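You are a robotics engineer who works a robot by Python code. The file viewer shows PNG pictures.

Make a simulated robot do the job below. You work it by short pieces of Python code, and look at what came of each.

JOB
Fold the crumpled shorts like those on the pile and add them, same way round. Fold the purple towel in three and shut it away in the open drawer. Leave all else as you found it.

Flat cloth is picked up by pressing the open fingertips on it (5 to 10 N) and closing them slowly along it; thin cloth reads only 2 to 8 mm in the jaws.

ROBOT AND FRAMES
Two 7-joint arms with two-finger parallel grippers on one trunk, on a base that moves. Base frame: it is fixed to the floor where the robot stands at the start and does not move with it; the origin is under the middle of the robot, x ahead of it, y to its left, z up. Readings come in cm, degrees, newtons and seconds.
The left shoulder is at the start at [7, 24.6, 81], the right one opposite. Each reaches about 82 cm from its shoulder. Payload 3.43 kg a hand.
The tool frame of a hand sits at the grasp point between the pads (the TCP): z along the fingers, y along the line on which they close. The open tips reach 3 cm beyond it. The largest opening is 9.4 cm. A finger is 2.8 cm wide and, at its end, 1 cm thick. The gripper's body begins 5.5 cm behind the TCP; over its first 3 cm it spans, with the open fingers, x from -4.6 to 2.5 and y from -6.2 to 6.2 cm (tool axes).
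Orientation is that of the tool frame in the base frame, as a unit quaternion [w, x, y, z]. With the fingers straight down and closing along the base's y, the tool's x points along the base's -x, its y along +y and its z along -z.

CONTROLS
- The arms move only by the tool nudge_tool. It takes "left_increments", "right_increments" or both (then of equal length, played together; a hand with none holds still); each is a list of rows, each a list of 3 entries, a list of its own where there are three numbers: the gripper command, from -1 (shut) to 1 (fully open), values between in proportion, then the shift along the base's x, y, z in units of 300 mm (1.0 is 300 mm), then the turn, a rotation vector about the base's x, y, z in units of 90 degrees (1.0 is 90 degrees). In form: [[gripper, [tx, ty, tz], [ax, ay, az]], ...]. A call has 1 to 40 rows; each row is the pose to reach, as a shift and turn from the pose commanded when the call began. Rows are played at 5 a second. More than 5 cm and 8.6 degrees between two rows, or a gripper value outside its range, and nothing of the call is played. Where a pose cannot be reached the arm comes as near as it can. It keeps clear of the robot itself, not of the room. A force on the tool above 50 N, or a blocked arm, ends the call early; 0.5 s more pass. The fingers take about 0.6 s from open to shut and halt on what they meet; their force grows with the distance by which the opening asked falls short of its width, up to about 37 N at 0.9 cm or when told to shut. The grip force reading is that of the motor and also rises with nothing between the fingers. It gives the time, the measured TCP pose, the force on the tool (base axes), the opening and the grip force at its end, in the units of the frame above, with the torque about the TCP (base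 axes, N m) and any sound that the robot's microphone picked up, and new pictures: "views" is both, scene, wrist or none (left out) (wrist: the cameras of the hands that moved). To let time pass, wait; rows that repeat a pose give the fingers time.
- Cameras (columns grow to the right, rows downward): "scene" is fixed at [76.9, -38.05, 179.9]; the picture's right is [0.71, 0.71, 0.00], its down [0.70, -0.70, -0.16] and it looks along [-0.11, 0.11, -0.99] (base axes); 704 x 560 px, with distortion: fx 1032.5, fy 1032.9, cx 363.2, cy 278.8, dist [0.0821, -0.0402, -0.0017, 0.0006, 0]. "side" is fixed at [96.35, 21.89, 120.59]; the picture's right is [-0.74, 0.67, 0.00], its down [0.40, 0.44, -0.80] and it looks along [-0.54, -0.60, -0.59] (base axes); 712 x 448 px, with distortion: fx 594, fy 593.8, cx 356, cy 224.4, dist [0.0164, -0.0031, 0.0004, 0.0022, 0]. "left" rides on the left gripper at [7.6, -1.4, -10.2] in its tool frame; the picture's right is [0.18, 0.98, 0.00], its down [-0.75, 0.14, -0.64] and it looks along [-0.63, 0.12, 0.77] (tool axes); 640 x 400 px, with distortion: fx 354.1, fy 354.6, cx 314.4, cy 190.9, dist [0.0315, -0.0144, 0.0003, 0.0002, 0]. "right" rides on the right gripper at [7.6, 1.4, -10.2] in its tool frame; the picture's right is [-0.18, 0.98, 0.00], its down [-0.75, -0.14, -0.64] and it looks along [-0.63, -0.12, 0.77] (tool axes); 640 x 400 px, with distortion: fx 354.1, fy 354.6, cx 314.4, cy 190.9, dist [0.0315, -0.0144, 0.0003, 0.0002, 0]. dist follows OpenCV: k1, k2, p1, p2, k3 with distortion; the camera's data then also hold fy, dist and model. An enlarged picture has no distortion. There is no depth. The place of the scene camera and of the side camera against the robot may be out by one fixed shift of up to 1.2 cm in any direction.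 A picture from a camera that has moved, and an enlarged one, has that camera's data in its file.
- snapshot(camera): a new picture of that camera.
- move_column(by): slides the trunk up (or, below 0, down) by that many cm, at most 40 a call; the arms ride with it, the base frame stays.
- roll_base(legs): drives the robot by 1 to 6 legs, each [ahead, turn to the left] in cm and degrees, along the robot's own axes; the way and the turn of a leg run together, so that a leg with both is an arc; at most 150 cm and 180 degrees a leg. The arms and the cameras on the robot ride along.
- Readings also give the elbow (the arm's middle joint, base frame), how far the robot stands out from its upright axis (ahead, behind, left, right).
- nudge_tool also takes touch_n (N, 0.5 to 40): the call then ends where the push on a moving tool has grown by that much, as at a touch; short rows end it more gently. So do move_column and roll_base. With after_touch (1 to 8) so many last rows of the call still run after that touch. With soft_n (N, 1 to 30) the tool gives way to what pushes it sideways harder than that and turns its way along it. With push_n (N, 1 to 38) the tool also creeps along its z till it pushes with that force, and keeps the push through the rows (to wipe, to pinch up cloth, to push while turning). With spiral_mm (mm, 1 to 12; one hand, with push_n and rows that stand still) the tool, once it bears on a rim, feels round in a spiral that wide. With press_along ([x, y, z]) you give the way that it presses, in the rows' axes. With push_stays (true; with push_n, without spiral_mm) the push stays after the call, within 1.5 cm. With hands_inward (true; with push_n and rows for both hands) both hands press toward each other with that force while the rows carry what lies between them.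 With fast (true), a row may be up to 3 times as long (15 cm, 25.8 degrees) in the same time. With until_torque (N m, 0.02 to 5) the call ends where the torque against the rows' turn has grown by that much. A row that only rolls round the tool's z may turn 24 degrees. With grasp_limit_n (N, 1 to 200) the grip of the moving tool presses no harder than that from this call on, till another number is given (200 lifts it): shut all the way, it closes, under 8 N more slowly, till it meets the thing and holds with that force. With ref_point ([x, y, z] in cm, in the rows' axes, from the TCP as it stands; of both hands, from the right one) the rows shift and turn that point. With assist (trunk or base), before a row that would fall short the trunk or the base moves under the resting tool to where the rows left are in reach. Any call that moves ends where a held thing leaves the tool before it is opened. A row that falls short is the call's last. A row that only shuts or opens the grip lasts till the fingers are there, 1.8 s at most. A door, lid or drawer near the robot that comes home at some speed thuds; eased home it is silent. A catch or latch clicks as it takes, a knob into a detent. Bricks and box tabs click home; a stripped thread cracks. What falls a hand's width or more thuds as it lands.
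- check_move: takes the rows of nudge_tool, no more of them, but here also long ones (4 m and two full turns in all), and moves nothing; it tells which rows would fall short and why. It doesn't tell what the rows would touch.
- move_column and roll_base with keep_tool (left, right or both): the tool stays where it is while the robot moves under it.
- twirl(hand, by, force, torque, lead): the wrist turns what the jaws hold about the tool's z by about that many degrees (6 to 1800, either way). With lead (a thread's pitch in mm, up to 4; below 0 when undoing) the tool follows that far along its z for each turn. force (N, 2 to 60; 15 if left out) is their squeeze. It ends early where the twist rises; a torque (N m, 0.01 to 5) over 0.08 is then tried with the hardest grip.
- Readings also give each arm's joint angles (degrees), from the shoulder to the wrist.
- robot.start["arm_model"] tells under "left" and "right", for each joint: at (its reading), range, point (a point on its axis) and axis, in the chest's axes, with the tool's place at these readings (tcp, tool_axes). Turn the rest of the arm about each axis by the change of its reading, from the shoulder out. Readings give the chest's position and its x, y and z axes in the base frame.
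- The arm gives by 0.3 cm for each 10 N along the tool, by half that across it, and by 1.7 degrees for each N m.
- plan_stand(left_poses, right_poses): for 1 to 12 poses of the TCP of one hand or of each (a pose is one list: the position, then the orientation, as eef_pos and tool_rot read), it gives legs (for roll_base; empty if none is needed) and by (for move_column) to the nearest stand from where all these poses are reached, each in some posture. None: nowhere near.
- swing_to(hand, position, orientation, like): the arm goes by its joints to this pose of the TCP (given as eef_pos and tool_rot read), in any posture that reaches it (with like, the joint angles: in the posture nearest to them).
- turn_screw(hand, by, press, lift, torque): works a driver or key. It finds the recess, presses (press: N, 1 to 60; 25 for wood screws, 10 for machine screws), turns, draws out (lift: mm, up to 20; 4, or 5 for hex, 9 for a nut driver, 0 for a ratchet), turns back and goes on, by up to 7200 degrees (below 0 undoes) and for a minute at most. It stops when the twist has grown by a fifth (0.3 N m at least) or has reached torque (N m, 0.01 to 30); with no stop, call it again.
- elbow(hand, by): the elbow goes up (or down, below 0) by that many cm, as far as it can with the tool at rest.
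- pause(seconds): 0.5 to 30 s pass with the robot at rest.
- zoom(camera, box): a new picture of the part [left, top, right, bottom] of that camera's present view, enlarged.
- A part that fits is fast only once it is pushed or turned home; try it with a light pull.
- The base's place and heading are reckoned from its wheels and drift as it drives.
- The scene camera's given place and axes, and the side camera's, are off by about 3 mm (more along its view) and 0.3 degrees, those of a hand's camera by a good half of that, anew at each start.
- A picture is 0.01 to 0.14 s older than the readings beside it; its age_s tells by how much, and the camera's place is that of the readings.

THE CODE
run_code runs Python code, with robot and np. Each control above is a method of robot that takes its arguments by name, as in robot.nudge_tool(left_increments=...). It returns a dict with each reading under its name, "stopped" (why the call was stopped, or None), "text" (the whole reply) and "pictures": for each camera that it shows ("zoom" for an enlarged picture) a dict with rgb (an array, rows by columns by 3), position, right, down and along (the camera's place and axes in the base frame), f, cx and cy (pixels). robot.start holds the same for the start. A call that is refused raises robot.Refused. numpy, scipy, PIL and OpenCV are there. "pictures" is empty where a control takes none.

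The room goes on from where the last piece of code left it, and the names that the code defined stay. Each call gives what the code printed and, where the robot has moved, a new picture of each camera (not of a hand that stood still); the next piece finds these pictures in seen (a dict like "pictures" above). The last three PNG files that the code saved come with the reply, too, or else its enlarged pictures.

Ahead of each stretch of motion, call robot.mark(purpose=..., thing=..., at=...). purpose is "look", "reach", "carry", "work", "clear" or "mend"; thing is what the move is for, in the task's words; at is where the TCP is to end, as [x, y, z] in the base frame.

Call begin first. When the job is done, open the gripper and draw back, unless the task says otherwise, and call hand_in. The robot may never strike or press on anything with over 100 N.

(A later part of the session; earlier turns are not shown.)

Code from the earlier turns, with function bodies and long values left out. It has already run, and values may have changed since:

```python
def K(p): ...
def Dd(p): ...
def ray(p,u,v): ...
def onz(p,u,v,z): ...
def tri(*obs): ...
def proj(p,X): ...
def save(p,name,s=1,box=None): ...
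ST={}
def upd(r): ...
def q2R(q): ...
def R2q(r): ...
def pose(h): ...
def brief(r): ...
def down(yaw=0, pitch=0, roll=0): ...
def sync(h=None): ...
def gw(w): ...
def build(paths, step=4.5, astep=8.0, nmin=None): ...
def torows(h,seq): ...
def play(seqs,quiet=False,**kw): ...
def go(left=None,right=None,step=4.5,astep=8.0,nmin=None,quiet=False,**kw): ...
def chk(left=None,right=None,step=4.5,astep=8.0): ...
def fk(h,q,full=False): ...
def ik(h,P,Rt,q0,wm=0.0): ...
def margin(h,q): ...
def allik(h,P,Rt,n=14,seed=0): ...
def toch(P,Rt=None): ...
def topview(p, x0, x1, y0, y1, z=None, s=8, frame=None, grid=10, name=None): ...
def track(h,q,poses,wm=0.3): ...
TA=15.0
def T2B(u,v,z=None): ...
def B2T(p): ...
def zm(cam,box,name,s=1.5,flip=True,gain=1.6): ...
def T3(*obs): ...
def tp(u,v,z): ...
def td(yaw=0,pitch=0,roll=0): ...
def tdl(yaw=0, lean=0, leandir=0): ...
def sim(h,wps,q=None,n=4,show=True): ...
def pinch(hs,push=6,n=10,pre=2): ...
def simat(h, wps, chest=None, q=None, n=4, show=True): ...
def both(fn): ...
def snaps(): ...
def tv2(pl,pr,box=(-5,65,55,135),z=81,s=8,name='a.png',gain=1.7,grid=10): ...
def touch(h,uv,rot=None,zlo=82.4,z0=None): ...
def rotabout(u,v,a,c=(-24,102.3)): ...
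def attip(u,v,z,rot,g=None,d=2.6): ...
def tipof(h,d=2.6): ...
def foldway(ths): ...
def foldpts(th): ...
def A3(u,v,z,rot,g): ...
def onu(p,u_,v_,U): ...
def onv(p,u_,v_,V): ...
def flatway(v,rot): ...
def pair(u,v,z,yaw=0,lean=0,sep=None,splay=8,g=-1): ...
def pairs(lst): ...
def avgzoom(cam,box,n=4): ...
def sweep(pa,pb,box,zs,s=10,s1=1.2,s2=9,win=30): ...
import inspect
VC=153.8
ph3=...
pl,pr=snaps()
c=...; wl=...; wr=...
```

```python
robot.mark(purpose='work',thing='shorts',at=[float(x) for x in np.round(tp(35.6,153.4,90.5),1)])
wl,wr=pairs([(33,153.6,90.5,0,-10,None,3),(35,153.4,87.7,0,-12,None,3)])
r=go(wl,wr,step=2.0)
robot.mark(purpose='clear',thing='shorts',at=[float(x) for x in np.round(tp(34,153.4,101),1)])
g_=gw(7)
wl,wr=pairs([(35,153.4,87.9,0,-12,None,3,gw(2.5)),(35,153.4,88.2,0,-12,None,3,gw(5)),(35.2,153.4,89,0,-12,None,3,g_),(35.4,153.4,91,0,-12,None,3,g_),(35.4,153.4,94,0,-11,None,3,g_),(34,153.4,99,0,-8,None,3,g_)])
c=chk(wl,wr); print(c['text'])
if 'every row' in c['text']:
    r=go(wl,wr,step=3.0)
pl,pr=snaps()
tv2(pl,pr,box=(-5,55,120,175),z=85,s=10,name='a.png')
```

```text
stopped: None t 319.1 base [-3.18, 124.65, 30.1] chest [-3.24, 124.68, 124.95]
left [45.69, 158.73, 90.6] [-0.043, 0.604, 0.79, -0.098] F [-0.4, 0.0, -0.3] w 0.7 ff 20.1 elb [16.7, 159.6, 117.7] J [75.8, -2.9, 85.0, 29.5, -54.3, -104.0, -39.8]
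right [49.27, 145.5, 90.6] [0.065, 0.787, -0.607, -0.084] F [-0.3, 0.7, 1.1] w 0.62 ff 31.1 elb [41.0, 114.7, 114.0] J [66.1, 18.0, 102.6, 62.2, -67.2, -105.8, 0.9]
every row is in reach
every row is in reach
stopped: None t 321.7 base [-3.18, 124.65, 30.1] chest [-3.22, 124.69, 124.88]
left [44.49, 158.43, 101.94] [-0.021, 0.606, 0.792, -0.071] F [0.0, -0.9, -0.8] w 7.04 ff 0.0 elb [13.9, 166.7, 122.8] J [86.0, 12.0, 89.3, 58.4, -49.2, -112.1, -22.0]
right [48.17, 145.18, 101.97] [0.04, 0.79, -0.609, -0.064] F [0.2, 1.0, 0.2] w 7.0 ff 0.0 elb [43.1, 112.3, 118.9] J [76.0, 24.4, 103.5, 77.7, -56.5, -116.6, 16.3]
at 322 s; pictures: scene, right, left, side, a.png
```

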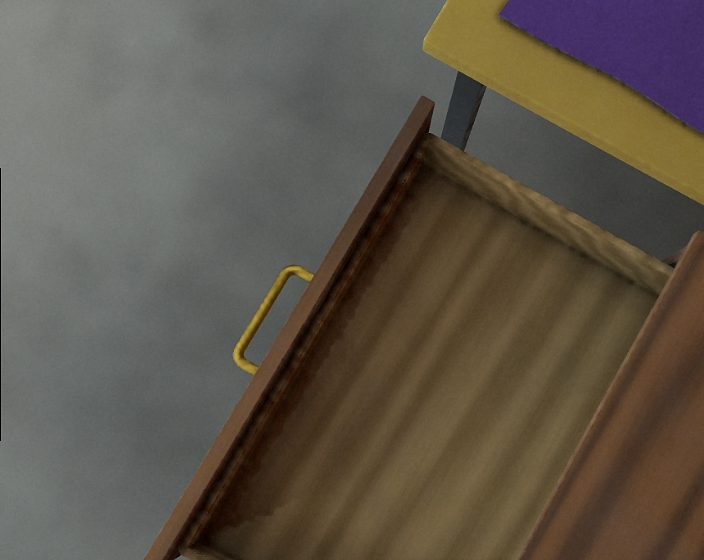

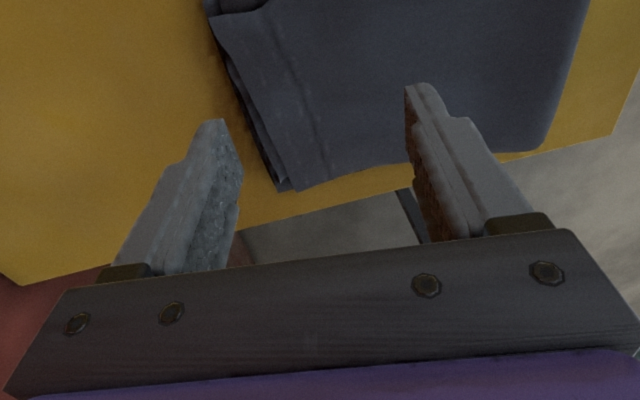

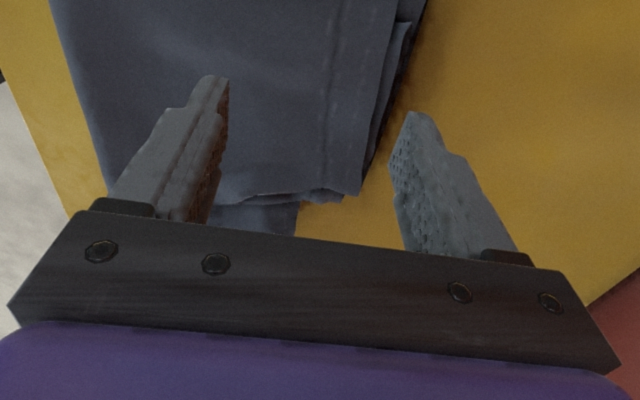

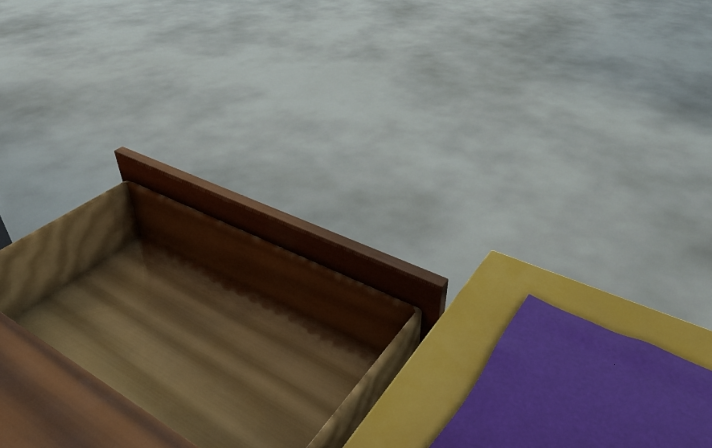

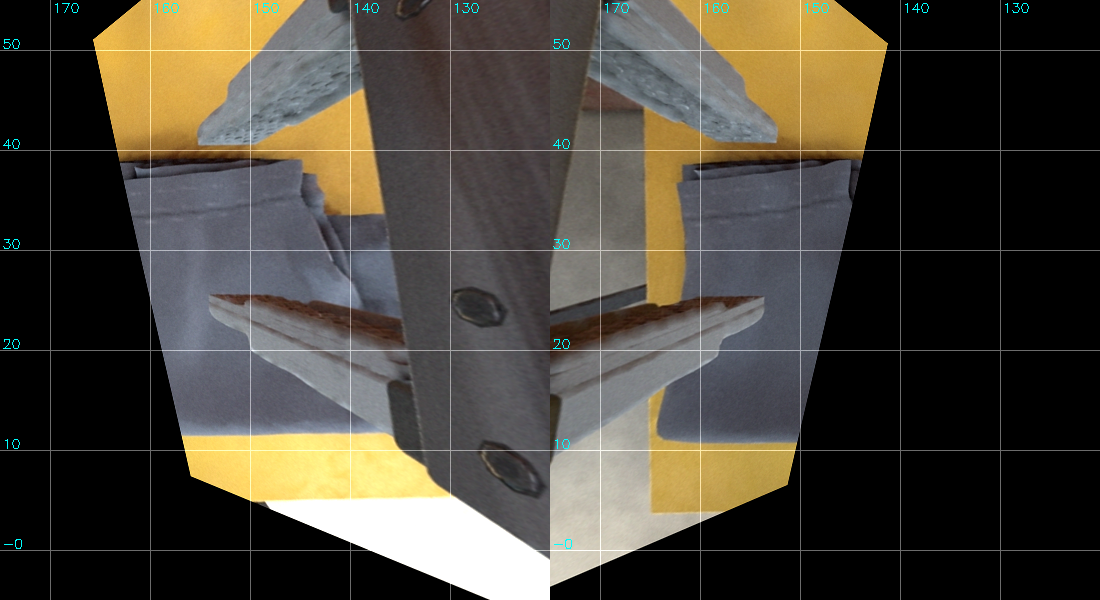

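```python
wl,wr=pairs([(16,146,110,0,0,34,0,gw(5))])
print(B2T(wl[0][0]),B2T(wr[0][0]))
c=chk(wl,wr); print(c['text'])
robot.mark(purpose='clear',thing='shorts',at=[float(x) for x in np.round(wl[0][0],1)])
if 'every row' in c['text']:
    r=go(wl,wr,step=4.5)
pl,pr=snaps()
tv2(pl,pr,box=(-5,55,120,175),z=84.5,s=10,name='a.png')
```

```text
[ 16. 163. 113.] [ 16. 129. 113.]
every row is in reach
every row is in reach
stopped: None t 324.3 base [-3.18, 124.65, 30.1] chest [-3.25, 124.69, 125.04]
left [26.0, 156.29, 112.99] [0.002, 0.607, 0.795, 0.0] F [0.1, -0.4, -0.7] w 4.96 ff 0.0 elb [-0.7, 176.8, 129.9] J [103.1, 47.0, 88.4, 119.5, -41.5, -112.7, 4.7]
right [34.82, 123.55, 112.97] [0.0, 0.793, -0.609, 0.002] F [-0.3, 0.5, 0.5] w 4.98 ff 0.1 elb [39.5, 90.9, 125.9] J [90.4, 69.0, 104.9, 141.1, -34.9, -123.9, 41.4]
at 324 s; pictures: scene, right, left, side, a.png
```

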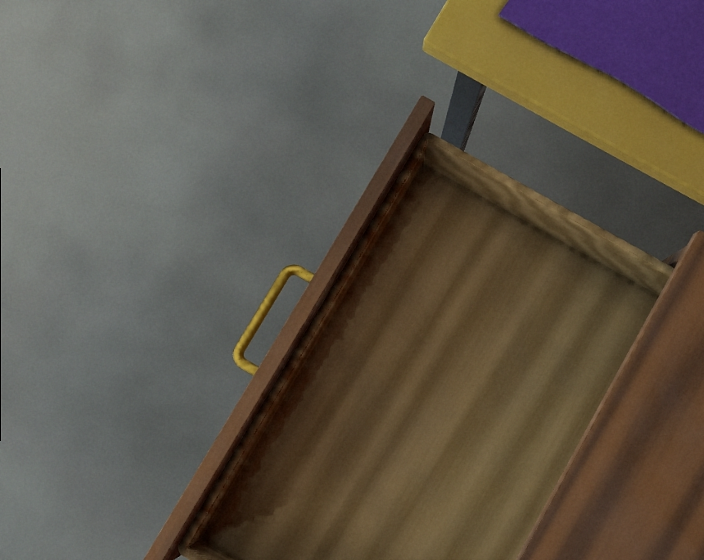

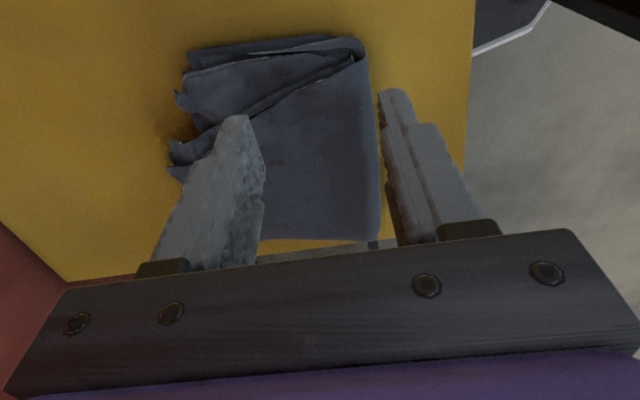

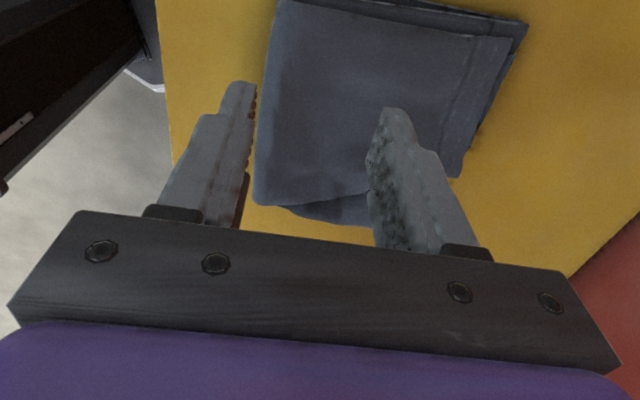

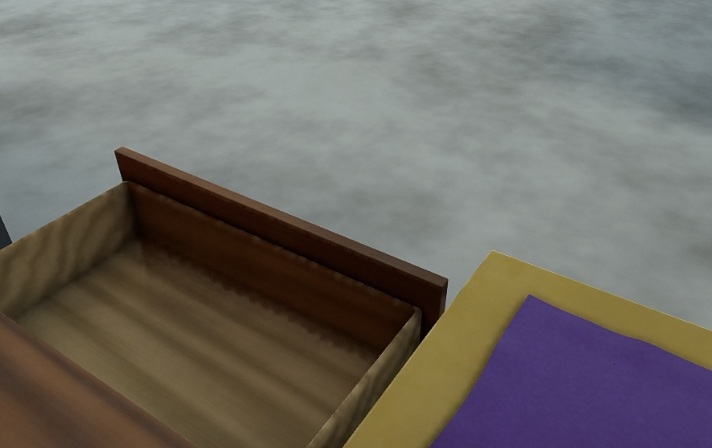

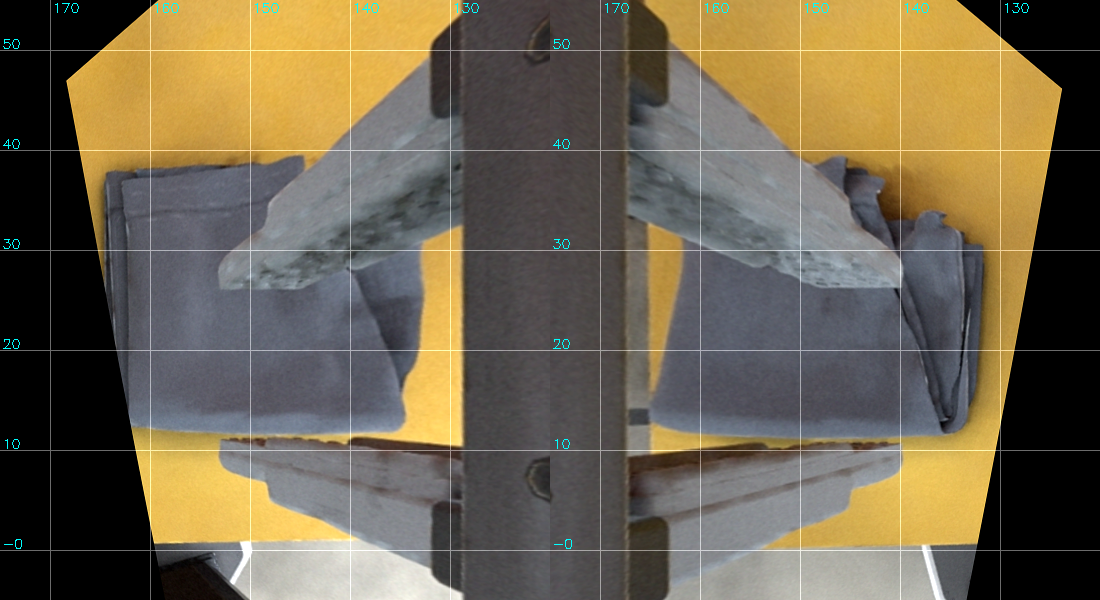

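```python
a=avgzoom('right',[150,20,390,170]) if False else None
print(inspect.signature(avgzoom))
zm('right',[150,20,390,200],'z1.png',s=1.8,flip=False,gain=2.2)
zm('left',[240,0,540,230],'z2.png',s=1.8,flip=False,gain=2.0)
```

```text
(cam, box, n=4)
at 324 s; pictures: z1.png, z2.png
```

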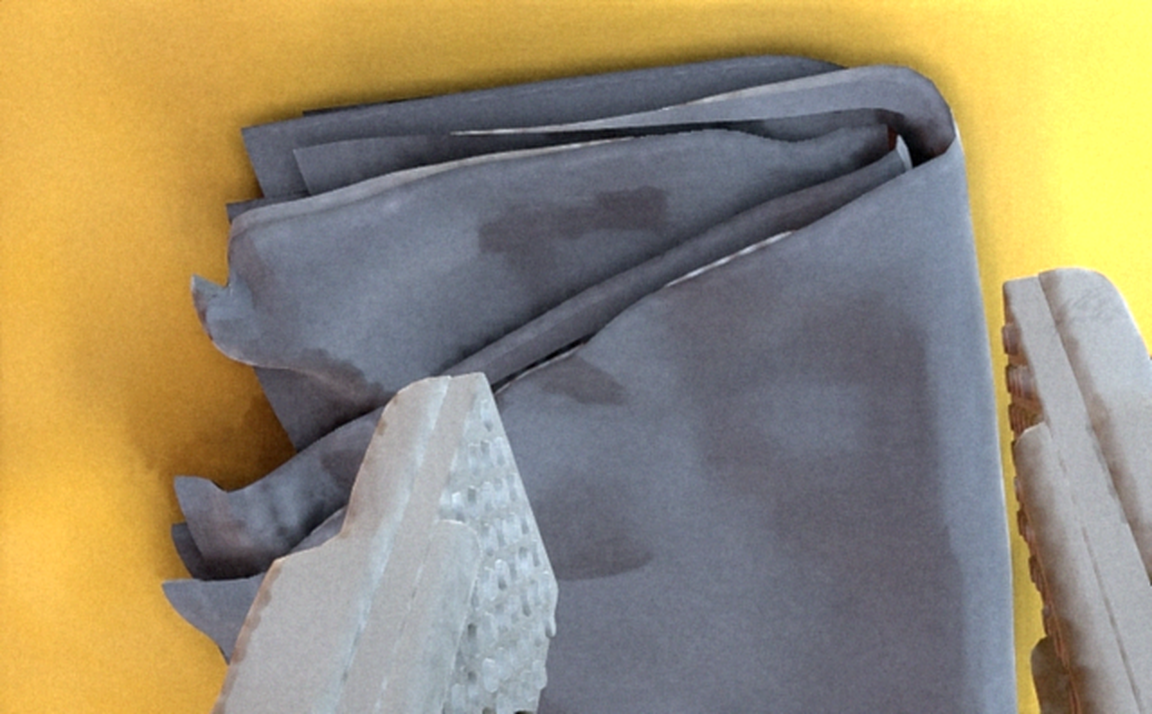

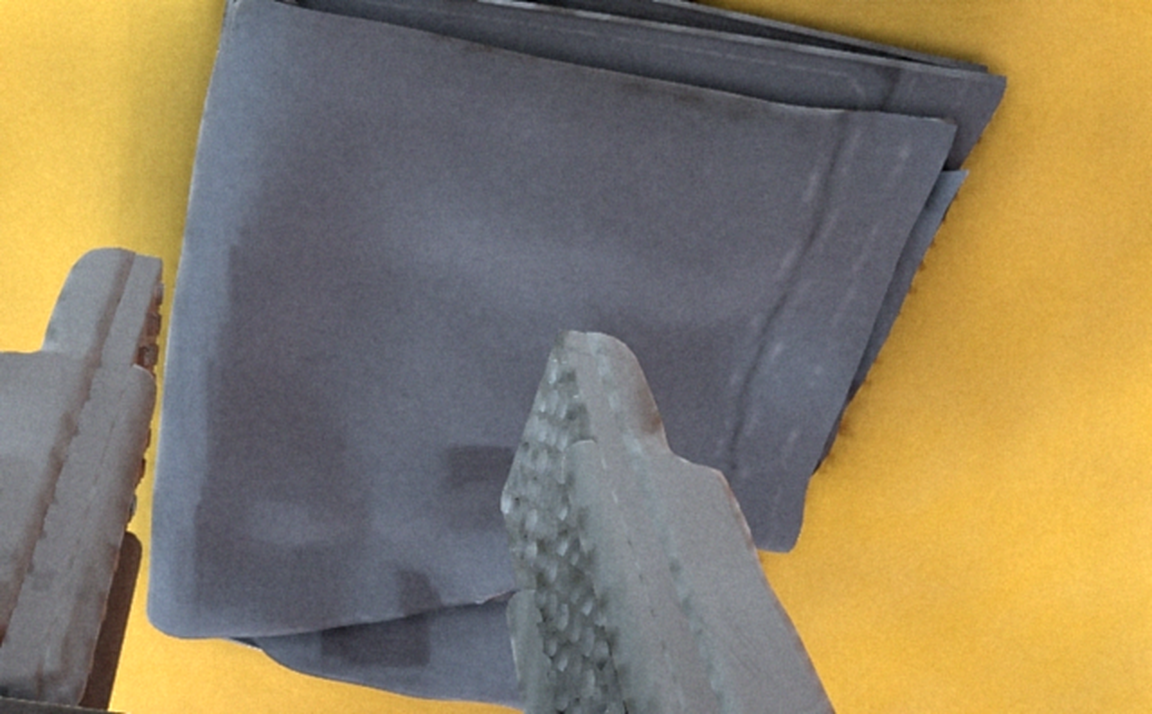

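```python
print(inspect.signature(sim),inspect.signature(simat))
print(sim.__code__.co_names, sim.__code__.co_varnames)
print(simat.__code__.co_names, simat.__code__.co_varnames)
print(ST['stands out'])
am=robot.start['arm_model']
for j in am['left']['joints'] if 'joints' in am['left'] else [am['left']]: print(j)
wl,wr=pairs([(8,21,100,0,0,25,0,0),(8,21,80.3,0,0,25,0,0)])
print(simat('left',wl,chest=(-19,26,120,0)))
```

```text
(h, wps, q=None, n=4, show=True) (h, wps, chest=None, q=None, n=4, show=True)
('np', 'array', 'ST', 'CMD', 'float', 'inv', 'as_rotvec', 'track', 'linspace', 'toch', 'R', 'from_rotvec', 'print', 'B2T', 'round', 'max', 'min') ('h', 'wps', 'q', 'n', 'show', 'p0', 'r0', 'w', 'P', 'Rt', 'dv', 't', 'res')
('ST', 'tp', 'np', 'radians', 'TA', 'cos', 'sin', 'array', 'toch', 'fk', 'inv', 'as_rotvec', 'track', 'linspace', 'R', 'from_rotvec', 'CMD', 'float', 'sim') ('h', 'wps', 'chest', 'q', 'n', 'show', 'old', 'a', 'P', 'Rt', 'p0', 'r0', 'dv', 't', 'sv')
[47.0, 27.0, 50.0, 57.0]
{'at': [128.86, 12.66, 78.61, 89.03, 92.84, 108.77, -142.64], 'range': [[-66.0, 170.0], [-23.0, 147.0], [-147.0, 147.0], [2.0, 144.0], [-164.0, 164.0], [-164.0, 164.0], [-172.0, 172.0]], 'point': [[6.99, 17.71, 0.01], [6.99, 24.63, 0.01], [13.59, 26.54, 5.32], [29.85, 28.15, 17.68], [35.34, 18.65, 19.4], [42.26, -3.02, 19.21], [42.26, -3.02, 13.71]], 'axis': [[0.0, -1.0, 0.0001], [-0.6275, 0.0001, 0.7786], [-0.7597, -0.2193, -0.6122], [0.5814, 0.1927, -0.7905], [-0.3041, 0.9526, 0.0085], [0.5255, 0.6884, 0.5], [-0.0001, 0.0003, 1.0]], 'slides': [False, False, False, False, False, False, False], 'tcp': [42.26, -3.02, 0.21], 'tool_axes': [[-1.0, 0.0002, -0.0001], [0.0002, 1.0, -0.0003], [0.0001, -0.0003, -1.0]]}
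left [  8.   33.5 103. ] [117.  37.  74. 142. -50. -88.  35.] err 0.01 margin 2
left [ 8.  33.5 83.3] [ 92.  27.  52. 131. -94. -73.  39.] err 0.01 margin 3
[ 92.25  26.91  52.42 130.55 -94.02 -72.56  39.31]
at 324 s; pictures: none, as the robot has not moved
```

```python
seq=[(10,21,100,0,0,25,0,0),(7.3,21,80.4,0,0,25,0,0),(-1,21,86,0,15,25,0,0),(6,21,91,0,0,25,0,0),(18,21,85,0,-30,25,0,0),(28,21,92,0,-10,25,0,0),(37.5,21,80.4,0,0,25,0,0),(32,21,90,0,10,25,0,0),(22,21,92,0,20,25,0,0),(13,21,86,0,35,25,0,0)]
wl,wr=pairs(seq)
for ch in [(-25,21,120,0),(-27,21,115,0)]:
    print(ch)
    simat('left',wl,chest=ch); simat('right',wr,chest=ch)
```

```text
(-25, 21, 120, 0)
left [ 10.   33.5 103. ] [117.  48.  68. 133. -50. -92.  18.] err 0.00 margin 11
left [ 7.3 33.5 83.4] [ 95.  39.  51. 128. -91. -70.  22.] err 0.00 margin 10
left [-1.78 33.5  88.9 ] [  72.   40.   67.  144. -103. -109.   55.] err 3.93 margin 0
left [ 6.  33.5 94. ] [ 99.  49.  67. 139. -72. -89.  26.] err 2.93 margin 0
left [19.5 33.5 87.6] [ 95.  24.  56.  82. -27. -95. -17.] err 0.00 margin 17
left [28.52 33.5  94.95] [107.  23.  54.  80. -35. -86. -20.] err 0.00 margin 46
left [37.5 33.5 83.4] [ 85.  10.  60.  48. -50. -76. -34.] err 0.00 margin 33
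left [31.48 33.5  92.95] [105.  27.  56.  90. -65. -69. -12.] err 0.00 margin 39
left [20.97 33.5  94.82] [111.  40.  56. 122. -89. -73.  17.] err 0.00 margin 22
left [11.28 33.5  88.46] [ 100.   36.   45.  140. -125.  -89.   58.] err 0.01 margin 4
right [ 10.    8.5 103. ] [117.  48.  68. 133. -50. -92.  18.] err 0.00 margin 11
right [ 7.3  8.5 83.4] [ 95.  39.  51. 128. -91. -70.  22.] err 0.00 margin 10
right [-1.78  8.5  88.9 ] [ 100.   25.   48.  144. -103.  -85.   61.] err 3.93 margin 0
right [ 6.   8.5 94. ] [109.  46.  58. 139. -72. -81.  24.] err 2.94 margin 0
right [19.5  8.5 87.6] [ 96.  23.  55.  82. -26. -94. -18.] err 0.00 margin 17
right [28.52  8.5  94.95] [107.  22.  54.  80. -35. -86. -20.] err 0.00 margin 45
right [37.5  8.5 83.4] [ 85.  10.  60.  48. -50. -76. -34.] err 0.00 margin 33
right [31.48  8.5  92.95] [105.  27.  56.  90. -65. -69. -12.] err 0.00 margin 39
right [20.97  8.5  94.82] [111.  40.  56. 122. -89. -73.  17.] err 0.00 margin 22
right [11.28  8.5  88.46] [ 100.   36.   44.  140. -125.  -89.   58.] err 0.01 margin 4
(-27, 21, 115, 0)
left [ 10.   33.5 103. ] [121.  47.  72. 128. -40. -99.  16.] err 0.00 margin 16
left [ 7.3 33.5 83.4] [101.  42.  55. 129. -80. -75.  19.] err 0.00 margin 12
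left [-1.78 33.5  88.9 ] [  79.   41.   77.  144.  -85. -112.   52.] err 4.91 margin 0
left [ 6.  33.5 94. ] [107.  49.  70. 137. -60. -92.  23.] err 3.33 margin 0
left [19.5 33.5 87.6] [ 101.   23.   55.   80.  -19. -100.  -16.] err 0.00 margin 19
left [28.52 33.5  94.95] [111.  20.  54.  75. -27. -93. -21.] err 0.00 margin 43
left [37.5 33.5 83.4] [ 89.   9.  60.  44. -44. -82. -35.] err 0.00 margin 32
left [31.48 33.5  92.95] [109.  27.  58.  86. -58. -75. -15.] err 0.00 margin 38
left [20.97 33.5  94.82] [114.  41.  61. 120. -79. -78.  12.] err 0.00 margin 24
left [11.28 33.5  88.46] [ 105.   42.   52.  142. -116.  -89.   49.] err 0.01 margin 2
right [ 10.    8.5 103. ] [121.  47.  72. 128. -40. -99.  16.] err 0.00 margin 16
right [ 7.3  8.5 83.4] [101.  42.  55. 129. -80. -75.  19.] err 0.00 margin 12
right [-1.78  8.5  88.9 ] [103.  33.  59. 144. -86. -90.  51.] err 4.92 margin 0
right [ 6.   8.5 94. ] [112.  48.  66. 137. -60. -89.  21.] err 3.34 margin 0
right [19.5  8.5 87.6] [ 102.   23.   54.   80.  -19. -100.  -16.] err 0.00 margin 19
right [28.52  8.5  94.95] [111.  20.  54.  75. -27. -93. -21.] err 0.00 margin 43
right [37.5  8.5 83.4] [ 89.   9.  60.  44. -44. -82. -35.] err 0.00 margin 32
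right [31.48  8.5  92.95] [109.  27.  58.  86. -58. -75. -15.] err 0.00 margin 38
right [20.97  8.5  94.82] [114.  41.  61. 120. -79. -78.  12.] err 0.00 margin 24
right [11.28  8.5  88.46] [ 105.   42.   52.  142. -116.  -89.   49.] err 0.01 margin 2
at 324 s; pictures: none, as the robot has not moved
```

```python
def legs_end(x,y,h,legs):
    for a,t in legs:
        th=np.radians(t); ch=a*(np.sin(th/2)/(th/2) if abs(th)>1e-6 else 1)
        x+=ch*np.cos(np.radians(h+t/2)); y+=ch*np.sin(np.radians(h+t/2)); h+=t
    return x,y,h
from scipy.optimize import least_squares
b=ST['robot x, y, heading']; b0=B2T(np.array([b[0],b[1],0]))
h0=b[2]-TA
def mk(p): return [[-6,p[0]],[p[1],0],[16,-(h0+p[0])]]
s=least_squares(lambda p:np.array(legs_end(b0[0],b0[1],h0,mk(p))[:2])-[-27,21],[-110,110])
legs=[[float(round(a,1)),float(round(t,1))] for a,t in mk(s.x)]
print(b0,h0,legs,[np.round(legs_end(b0[0],b0[1],h0,legs[:i+1]),1) for i in range(3)])
robot.mark(purpose='reach',thing='purple towel',at=[float(x) for x in np.round(tp(14,33,113),1)])
r=robot.roll_base(legs=legs); upd(r); brief(r); sync()
b=ST['robot x, y, heading']; print(B2T(np.array([b[0],b[1],0])),b[2]-TA)
pl,pr=snaps()
tv2(pl,pr,box=(-5,60,-5,45),z=80.5,s=10,name='a.png')
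```

```text
[-20.44 140.01   0.  ] 15.100000000000001 [[-6.0, -111.3], [112.4, 0.0], [16.0, 96.2]] [array([-24.3, 143.3, -96.2]), array([-36.5,  31.6, -96.2]), array([-27.,  21.,   0.])]
stopped: None t 338.9 base [19.85, 7.27, 15.0] chest [19.92, 7.43, 125.04]
left [56.53, 30.17, 112.98] [0.002, 0.708, 0.706, 0.0] F [-0.1, -0.2, -0.1] w 4.96 ff 0.0 elb [36.3, 57.0, 130.0] J [103.2, 47.0, 88.2, 119.5, -41.5, -112.5, 4.6]
right [56.31, -3.83, 112.97] [-0.001, -0.705, 0.71, -0.001] F [-0.1, 0.5, 0.4] w 4.98 ff 0.2 elb [52.1, -36.5, 125.9] J [90.6, 69.1, 104.7, 141.1, -34.8, -123.8, 41.2]
[-28.57  20.67   0.  ] 0.0
at 339 s; pictures: scene, right, left, side, a.png
```

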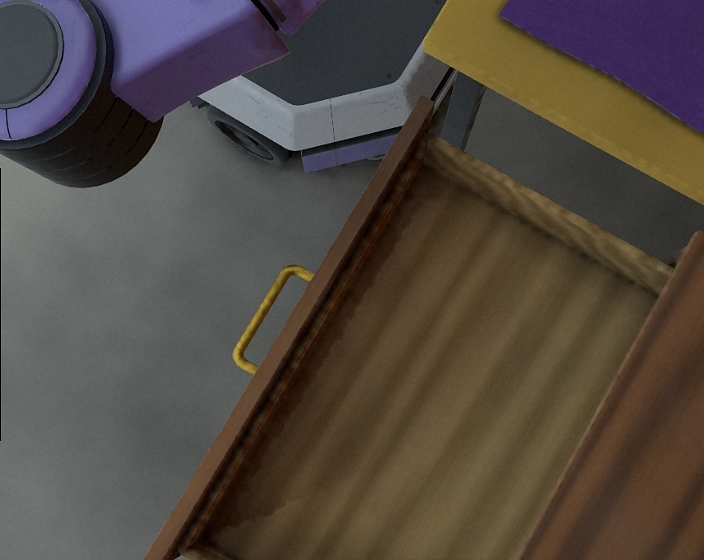

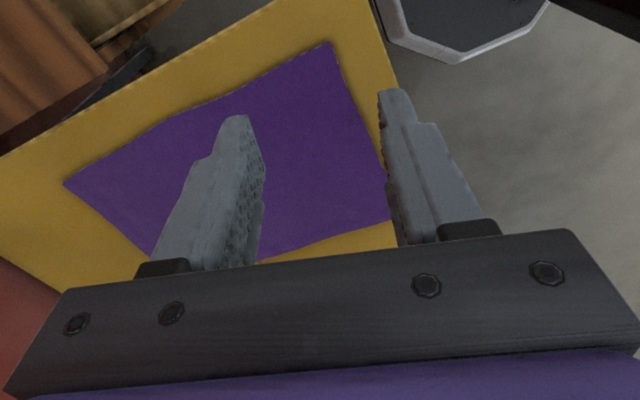

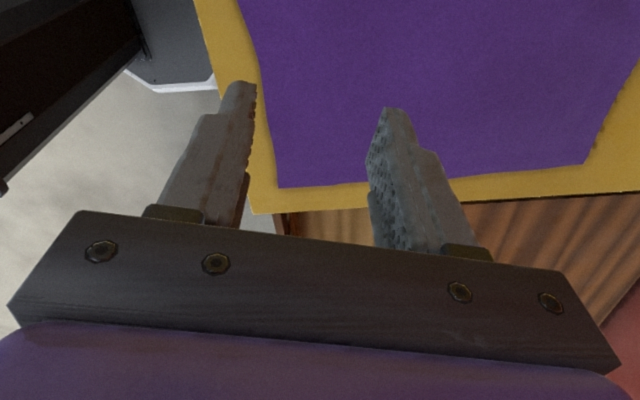

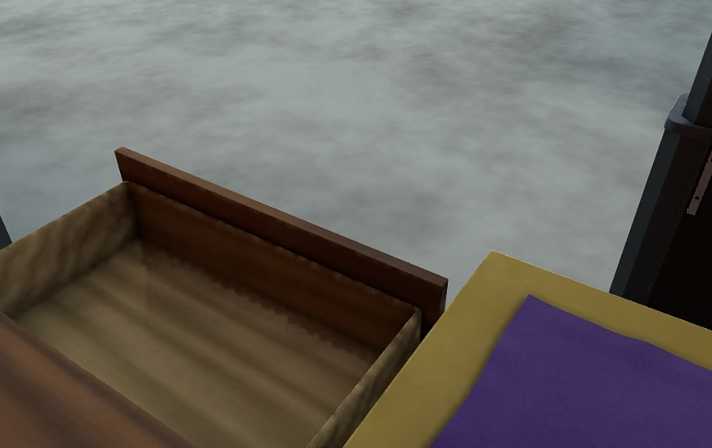

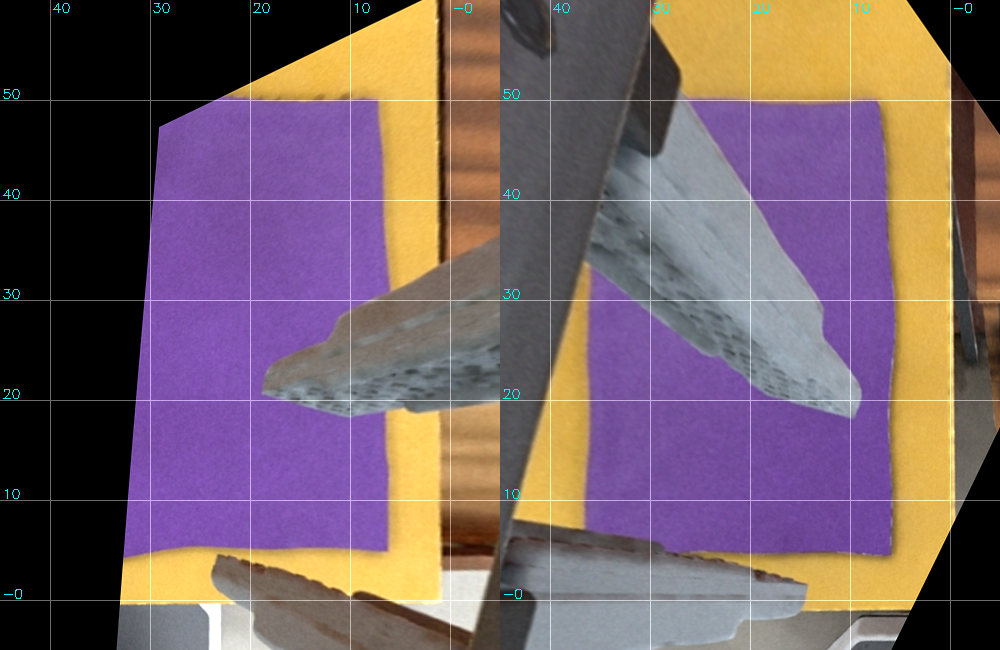

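```python
robot.mark(purpose='reach',thing='purple towel',at=[float(x) for x in np.round(tp(7.4,33.9,83.3),1)])
r=robot.move_column(by=-8); upd(r); sync()
g4=gw(4.0)
wl,wr=pairs([(7.5,21.3,86.5,0,0,25.2,0,g4)])
c=chk(wl,wr); print(c['text'])
if 'every row' in c['text']:
    r=go(wl,wr,step=4.5)
pl,pr=snaps()
tv2(pl,pr,box=(-5,25,-2,44),z=80.7,s=14,name='a.png',grid=5)
```

```text
every row is in reach
every row is in reach
stopped: None t 342.2 base [19.84, 7.26, 14.9] chest [19.96, 7.5, 117.05]
left [51.25, 29.44, 89.41] [0.0, 0.607, 0.794, 0.001] F [0.1, 0.0, -0.4] w 3.96 ff 0.2 elb [35.2, 58.1, 115.0] J [86.2, 50.5, 77.4, 129.7, -73.2, -95.6, 20.0]
right [57.73, 5.11, 89.45] [-0.001, 0.794, -0.608, 0.002] F [-0.3, -0.3, 0.6] w 3.98 ff 0.0 elb [57.2, -28.5, 108.9] J [67.0, 48.0, 96.2, 128.4, -73.0, -110.8, 24.9]
at 342 s; pictures: scene, right, left, side, a.png
```

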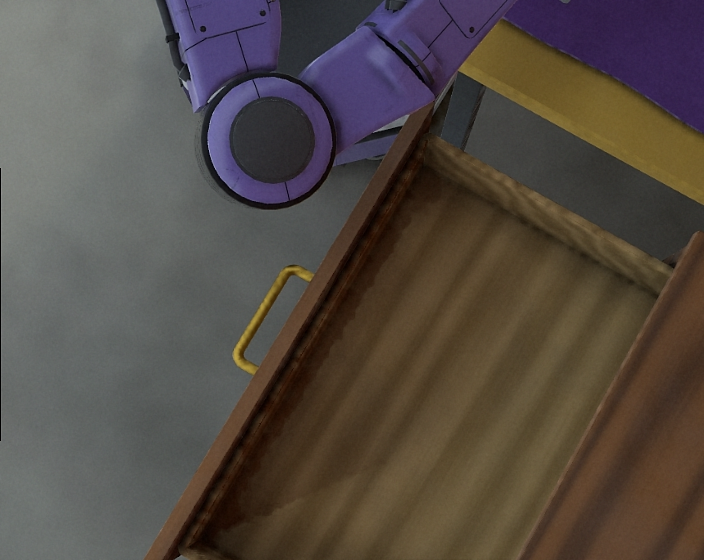

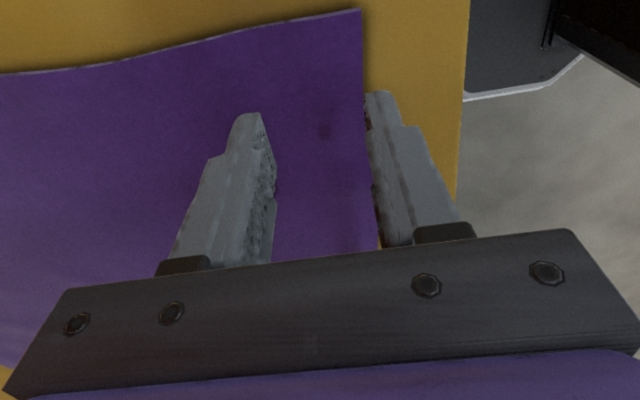

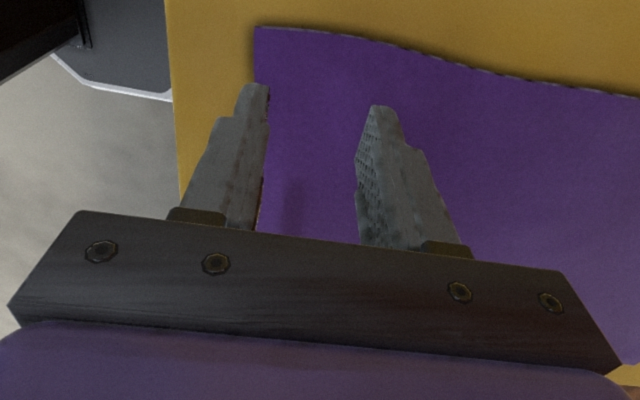

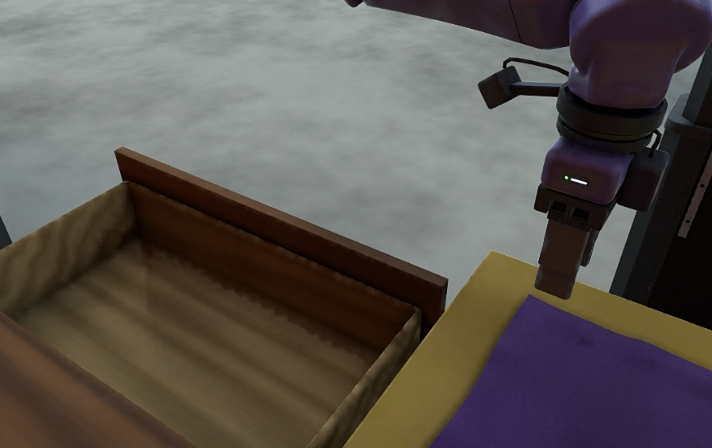

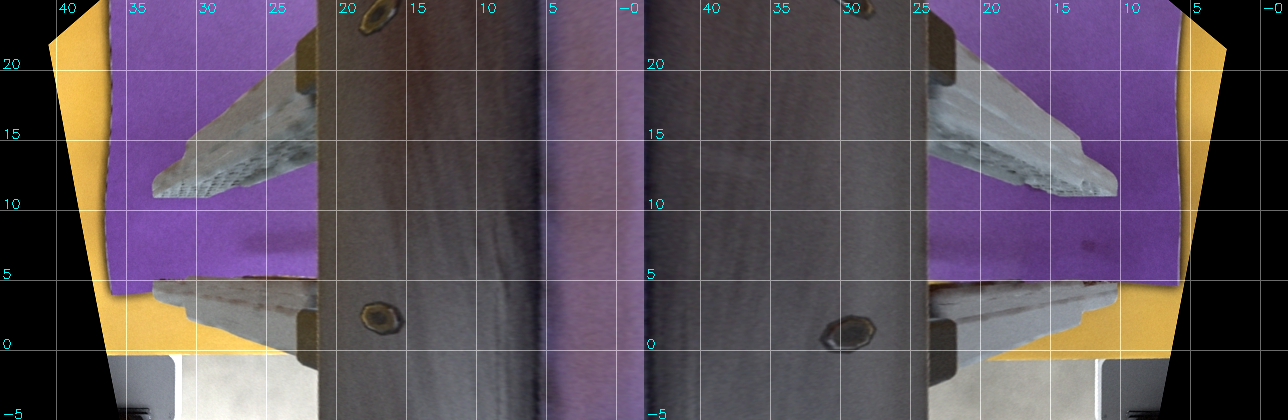

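```python
RL=wl[0][1]; RR=wr[0][1]
def both_touch(l,r_,g,zlo=82.5,z0=84.6):
    go([(tp(l[0],l[1],z0),RL,g)],[(tp(r_[0],r_[1],z0),RR,g)],step=3,quiet=True)
    r=go([(tp(l[0],l[1],zlo),RL,g)],[(tp(r_[0],r_[1],zlo),RR,g)],step=0.4,touch_n=4)
    sync()
    return r
r=both_touch((7.2,33.7),(7.8,8.2),g4)
print(r['stopped'],B2T(pose('left')[0]),B2T(pose('right')[0]))
if r['stopped']:
    robot.mark(purpose='work',thing='purple towel',at=[float(x) for x in np.round(pose('left')[0],1)])
    r=pinch(['left','right'],push=6,n=10,pre=2)
    print(B2T(pose('left')[0]),B2T(pose('right')[0]),ST['left_width'],ST['right_width'])
```

```text
stopped: stopped in row 6 (right hand): the force on the tool changed by as much as was asked; the commanded pose now lies on the row's line, as far along as the tool got t 344.9 base [19.84, 7.27, 14.9] chest [19.9, 7.47, 116.98]
left [50.98, 29.12, 83.44] [-0.001, 0.608, 0.794, 0.002] F [0.5, 0.1, 2.1] w 3.96 ff 0.0 elb [35.7, 57.4, 112.0] J [78.8, 48.2, 74.1, 125.6, -84.5, -89.8, 18.2]
right [58.14, 4.67, 83.44] [-0.001, 0.793, -0.609, 0.002] F [0.4, 0.0, 3.2] w 3.98 ff 0.1 elb [56.1, -28.6, 106.2] J [59.8, 47.7, 93.8, 123.8, -85.0, -103.7, 18.5]
stopped in row 6 (right hand): the force on the tool changed by as much as was asked; the commanded pose now lies on the row's line, as far along as the tool got [ 7.15 33.72 83.44] [ 7.74  8.25 83.44]
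stopped: None t 348.5 base [19.84, 7.27, 14.9] chest [19.89, 7.45, 117.0]
left [50.99, 29.09, 83.42] [0.004, 0.609, 0.793, 0.0] F [1.5, -1.2, 4.9] w 0.48 ff 20.1 elb [35.6, 57.5, 112.1] J [78.8, 48.4, 73.9, 125.7, -85.0, -89.0, 17.6]
right [58.16, 4.68, 83.41] [-0.001, 0.794, -0.607, 0.0] F [0.0, -0.1, 6.3] w 0.48 ff 20.1 elb [56.1, -28.6, 106.3] J [59.9, 47.7, 93.7, 123.6, -85.0, -103.2, 18.0]
left [ 7.15 33.69 83.42]
right [ 7.76  8.25 83.41]
[ 7.15 33.69 83.42] [ 7.76  8.25 83.41] 0.48 0.48
at 349 s; pictures: scene, right, left, side
```

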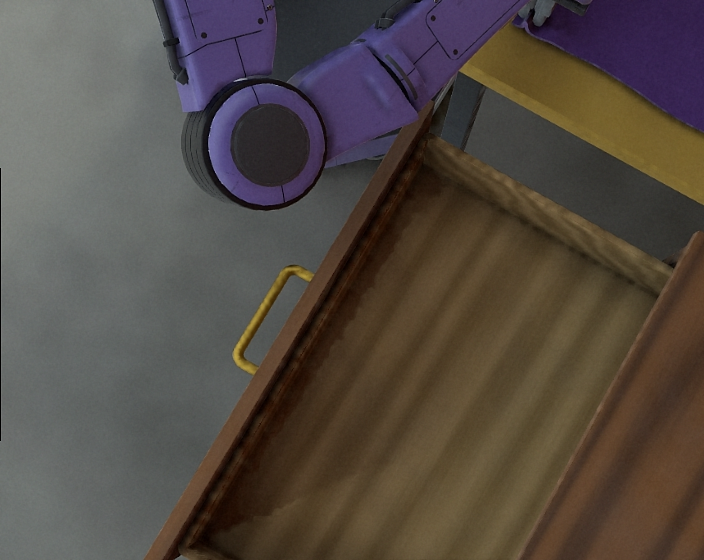

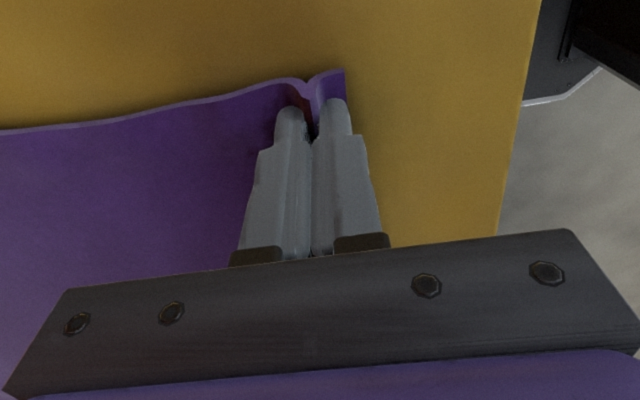

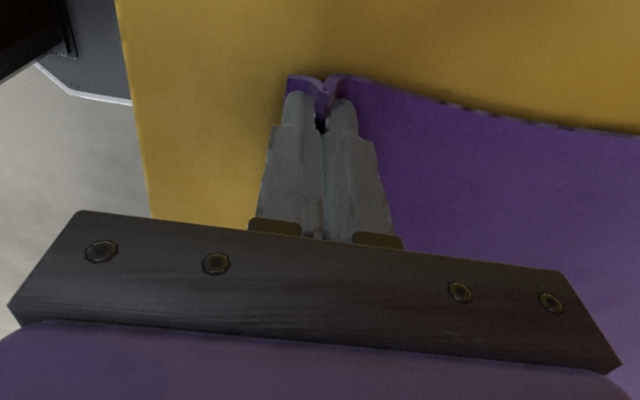

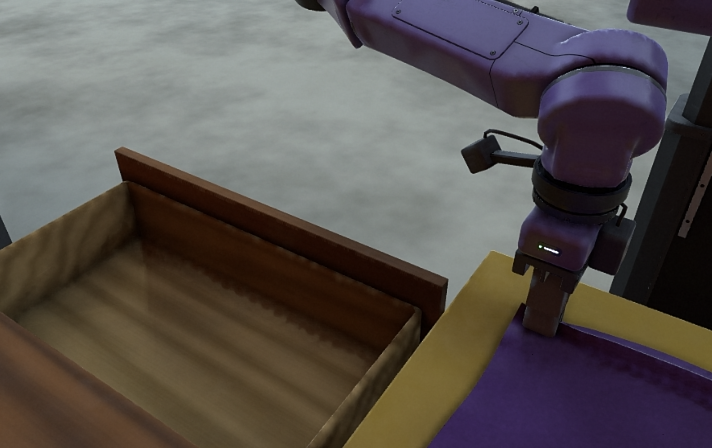

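```python
def tw(u,z,lean,g=-1,vl=33.7,vr=8.25,du=0.0):
    l,r_=pairs([(u,(vl+vr)/2,z,0,lean,vl-vr,0,g)])
    return (l[0][0]+(tp(du/2,0,0)-tp(0,0,0)),l[0][1],g),(r_[0][0]-(tp(du/2,0,0)-tp(0,0,0)),r_[0][1],g)
def tws(lst):
    x=[tw(*a) if not isinstance(a,dict) else tw(**a) for a in lst]
    return [a for a,b in x],[b for a,b in x]
wl,wr=tws([dict(u=6.3,z=82.2,lean=0,du=-0.6),dict(u=2.5,z=84.2,lean=2,du=-0.6),dict(u=-0.8,z=85.8,lean=4,du=-0.6),dict(u=0.5,z=88,lean=6,du=-0.5),dict(u=4,z=89.8,lean=8,du=-0.4)])
c=chk(wl,wr); print(c['text'])
if 'every row' in c['text']:
    robot.mark(purpose='work',thing='purple towel',at=[float(x) for x in np.round(wl[-1][0],1)])
    r=go(wl,wr,step=1.6)
pl,pr=snaps()
tv2(pl,pr,box=(-5,50,-2,44),z=80.5,s=12,name='a.png',grid=5)
```

```text
left hand would fall short: row 3, 4 (row 3: joint 4 at its end (1 is at the shoulder); short by 1.2 cm and 1.0 degrees; another posture of the arm reaches the last pose; with assist the robot looks for a place from which the rows are in reach)
right hand would fall short: row 3, 4 (row 3: joint 4 at its end (1 is at the shoulder); short by 0.4 cm and 0.0 degrees; another posture of the arm reaches the last pose; with assist the robot looks for a place from which the rows are in reach)
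left hand would fall short: row 3, 4 (row 3: joint 4 at its end (1 is at the shoulder); short by 1.2 cm and 1.0 degrees; another posture of the arm reaches the last pose; with assist the robot looks for a place from which the rows are in reach)
right hand would fall short: row 3, 4 (row 3: joint 4 at its end (1 is at the shoulder); short by 0.4 cm and 0.0 degrees; another posture of the arm reaches the last pose; with assist the robot looks for a place from which the rows are in reach)
at 349 s; pictures: scene, side, a.png
```

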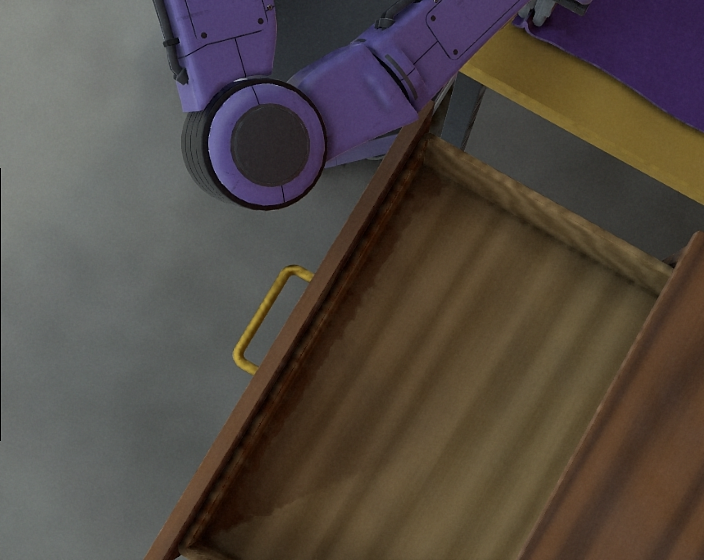

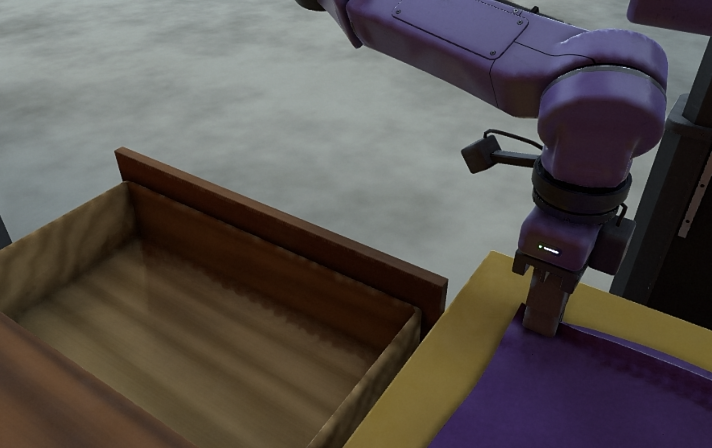

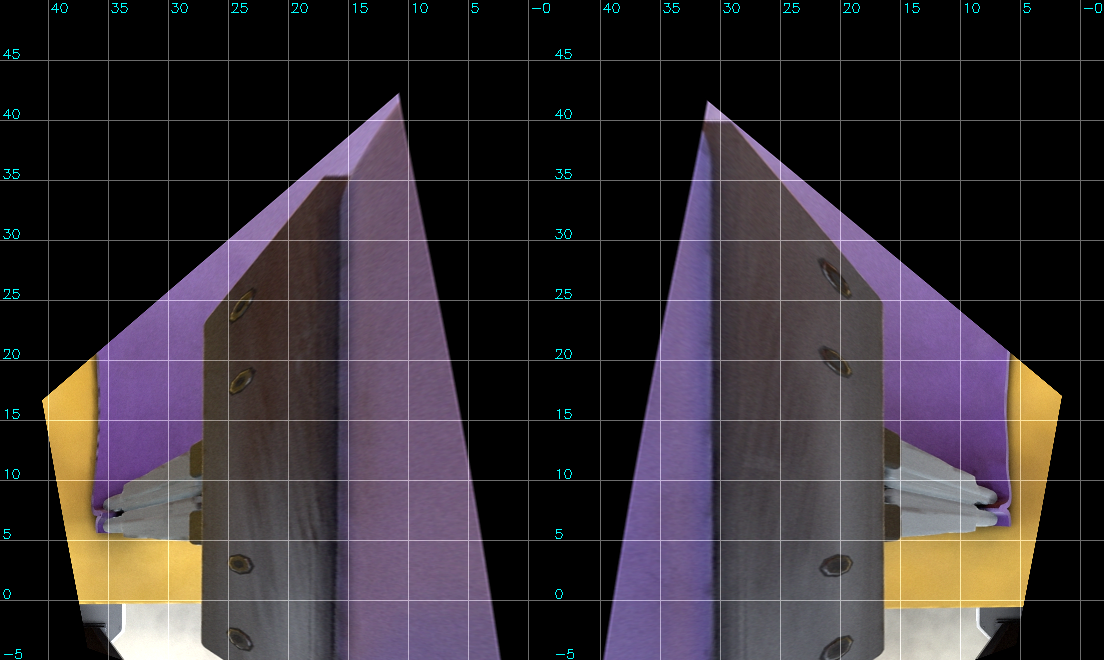

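```python
wl,wr=tws([dict(u=6.3,z=82.2,lean=0,du=-0.6),dict(u=2.5,z=84.0,lean=-2,du=-0.6),dict(u=-0.6,z=85.4,lean=-4,du=-0.6),dict(u=1.2,z=87.8,lean=-2,du=-0.5),dict(u=5.5,z=89.8,lean=3,du=-0.4)])
c=chk(wl,wr)
if 'every row' in c['text']:
    robot.mark(purpose='work',thing='purple towel',at=[float(x) for x in np.round(wl[-1][0],1)])
    r=go(wl,wr,step=1.6)
    pl,pr=snaps()
    tv2(pl,pr,box=(-5,50,-2,44),z=80.5,s=12,name='a.png',grid=5)
```

```text
every row is in reach
stopped: None t 351.7 base [19.84, 7.26, 14.9] chest [19.96, 7.48, 117.09]
left [49.06, 28.61, 92.53] [0.01, 0.609, 0.793, 0.02] F [-0.1, -0.8, -0.7] w 0.48 ff 19.7 elb [34.7, 58.5, 116.9] J [91.4, 51.9, 77.3, 136.9, -70.6, -98.1, 26.2]
right [56.08, 4.12, 92.65] [-0.019, 0.792, -0.61, 0.016] F [-0.7, 0.3, -0.1] w 0.48 ff 20.0 elb [57.1, -29.6, 111.0] J [72.0, 51.0, 95.8, 135.5, -69.9, -112.3, 30.1]
at 352 s; pictures: scene, right, left, side, a.png
```

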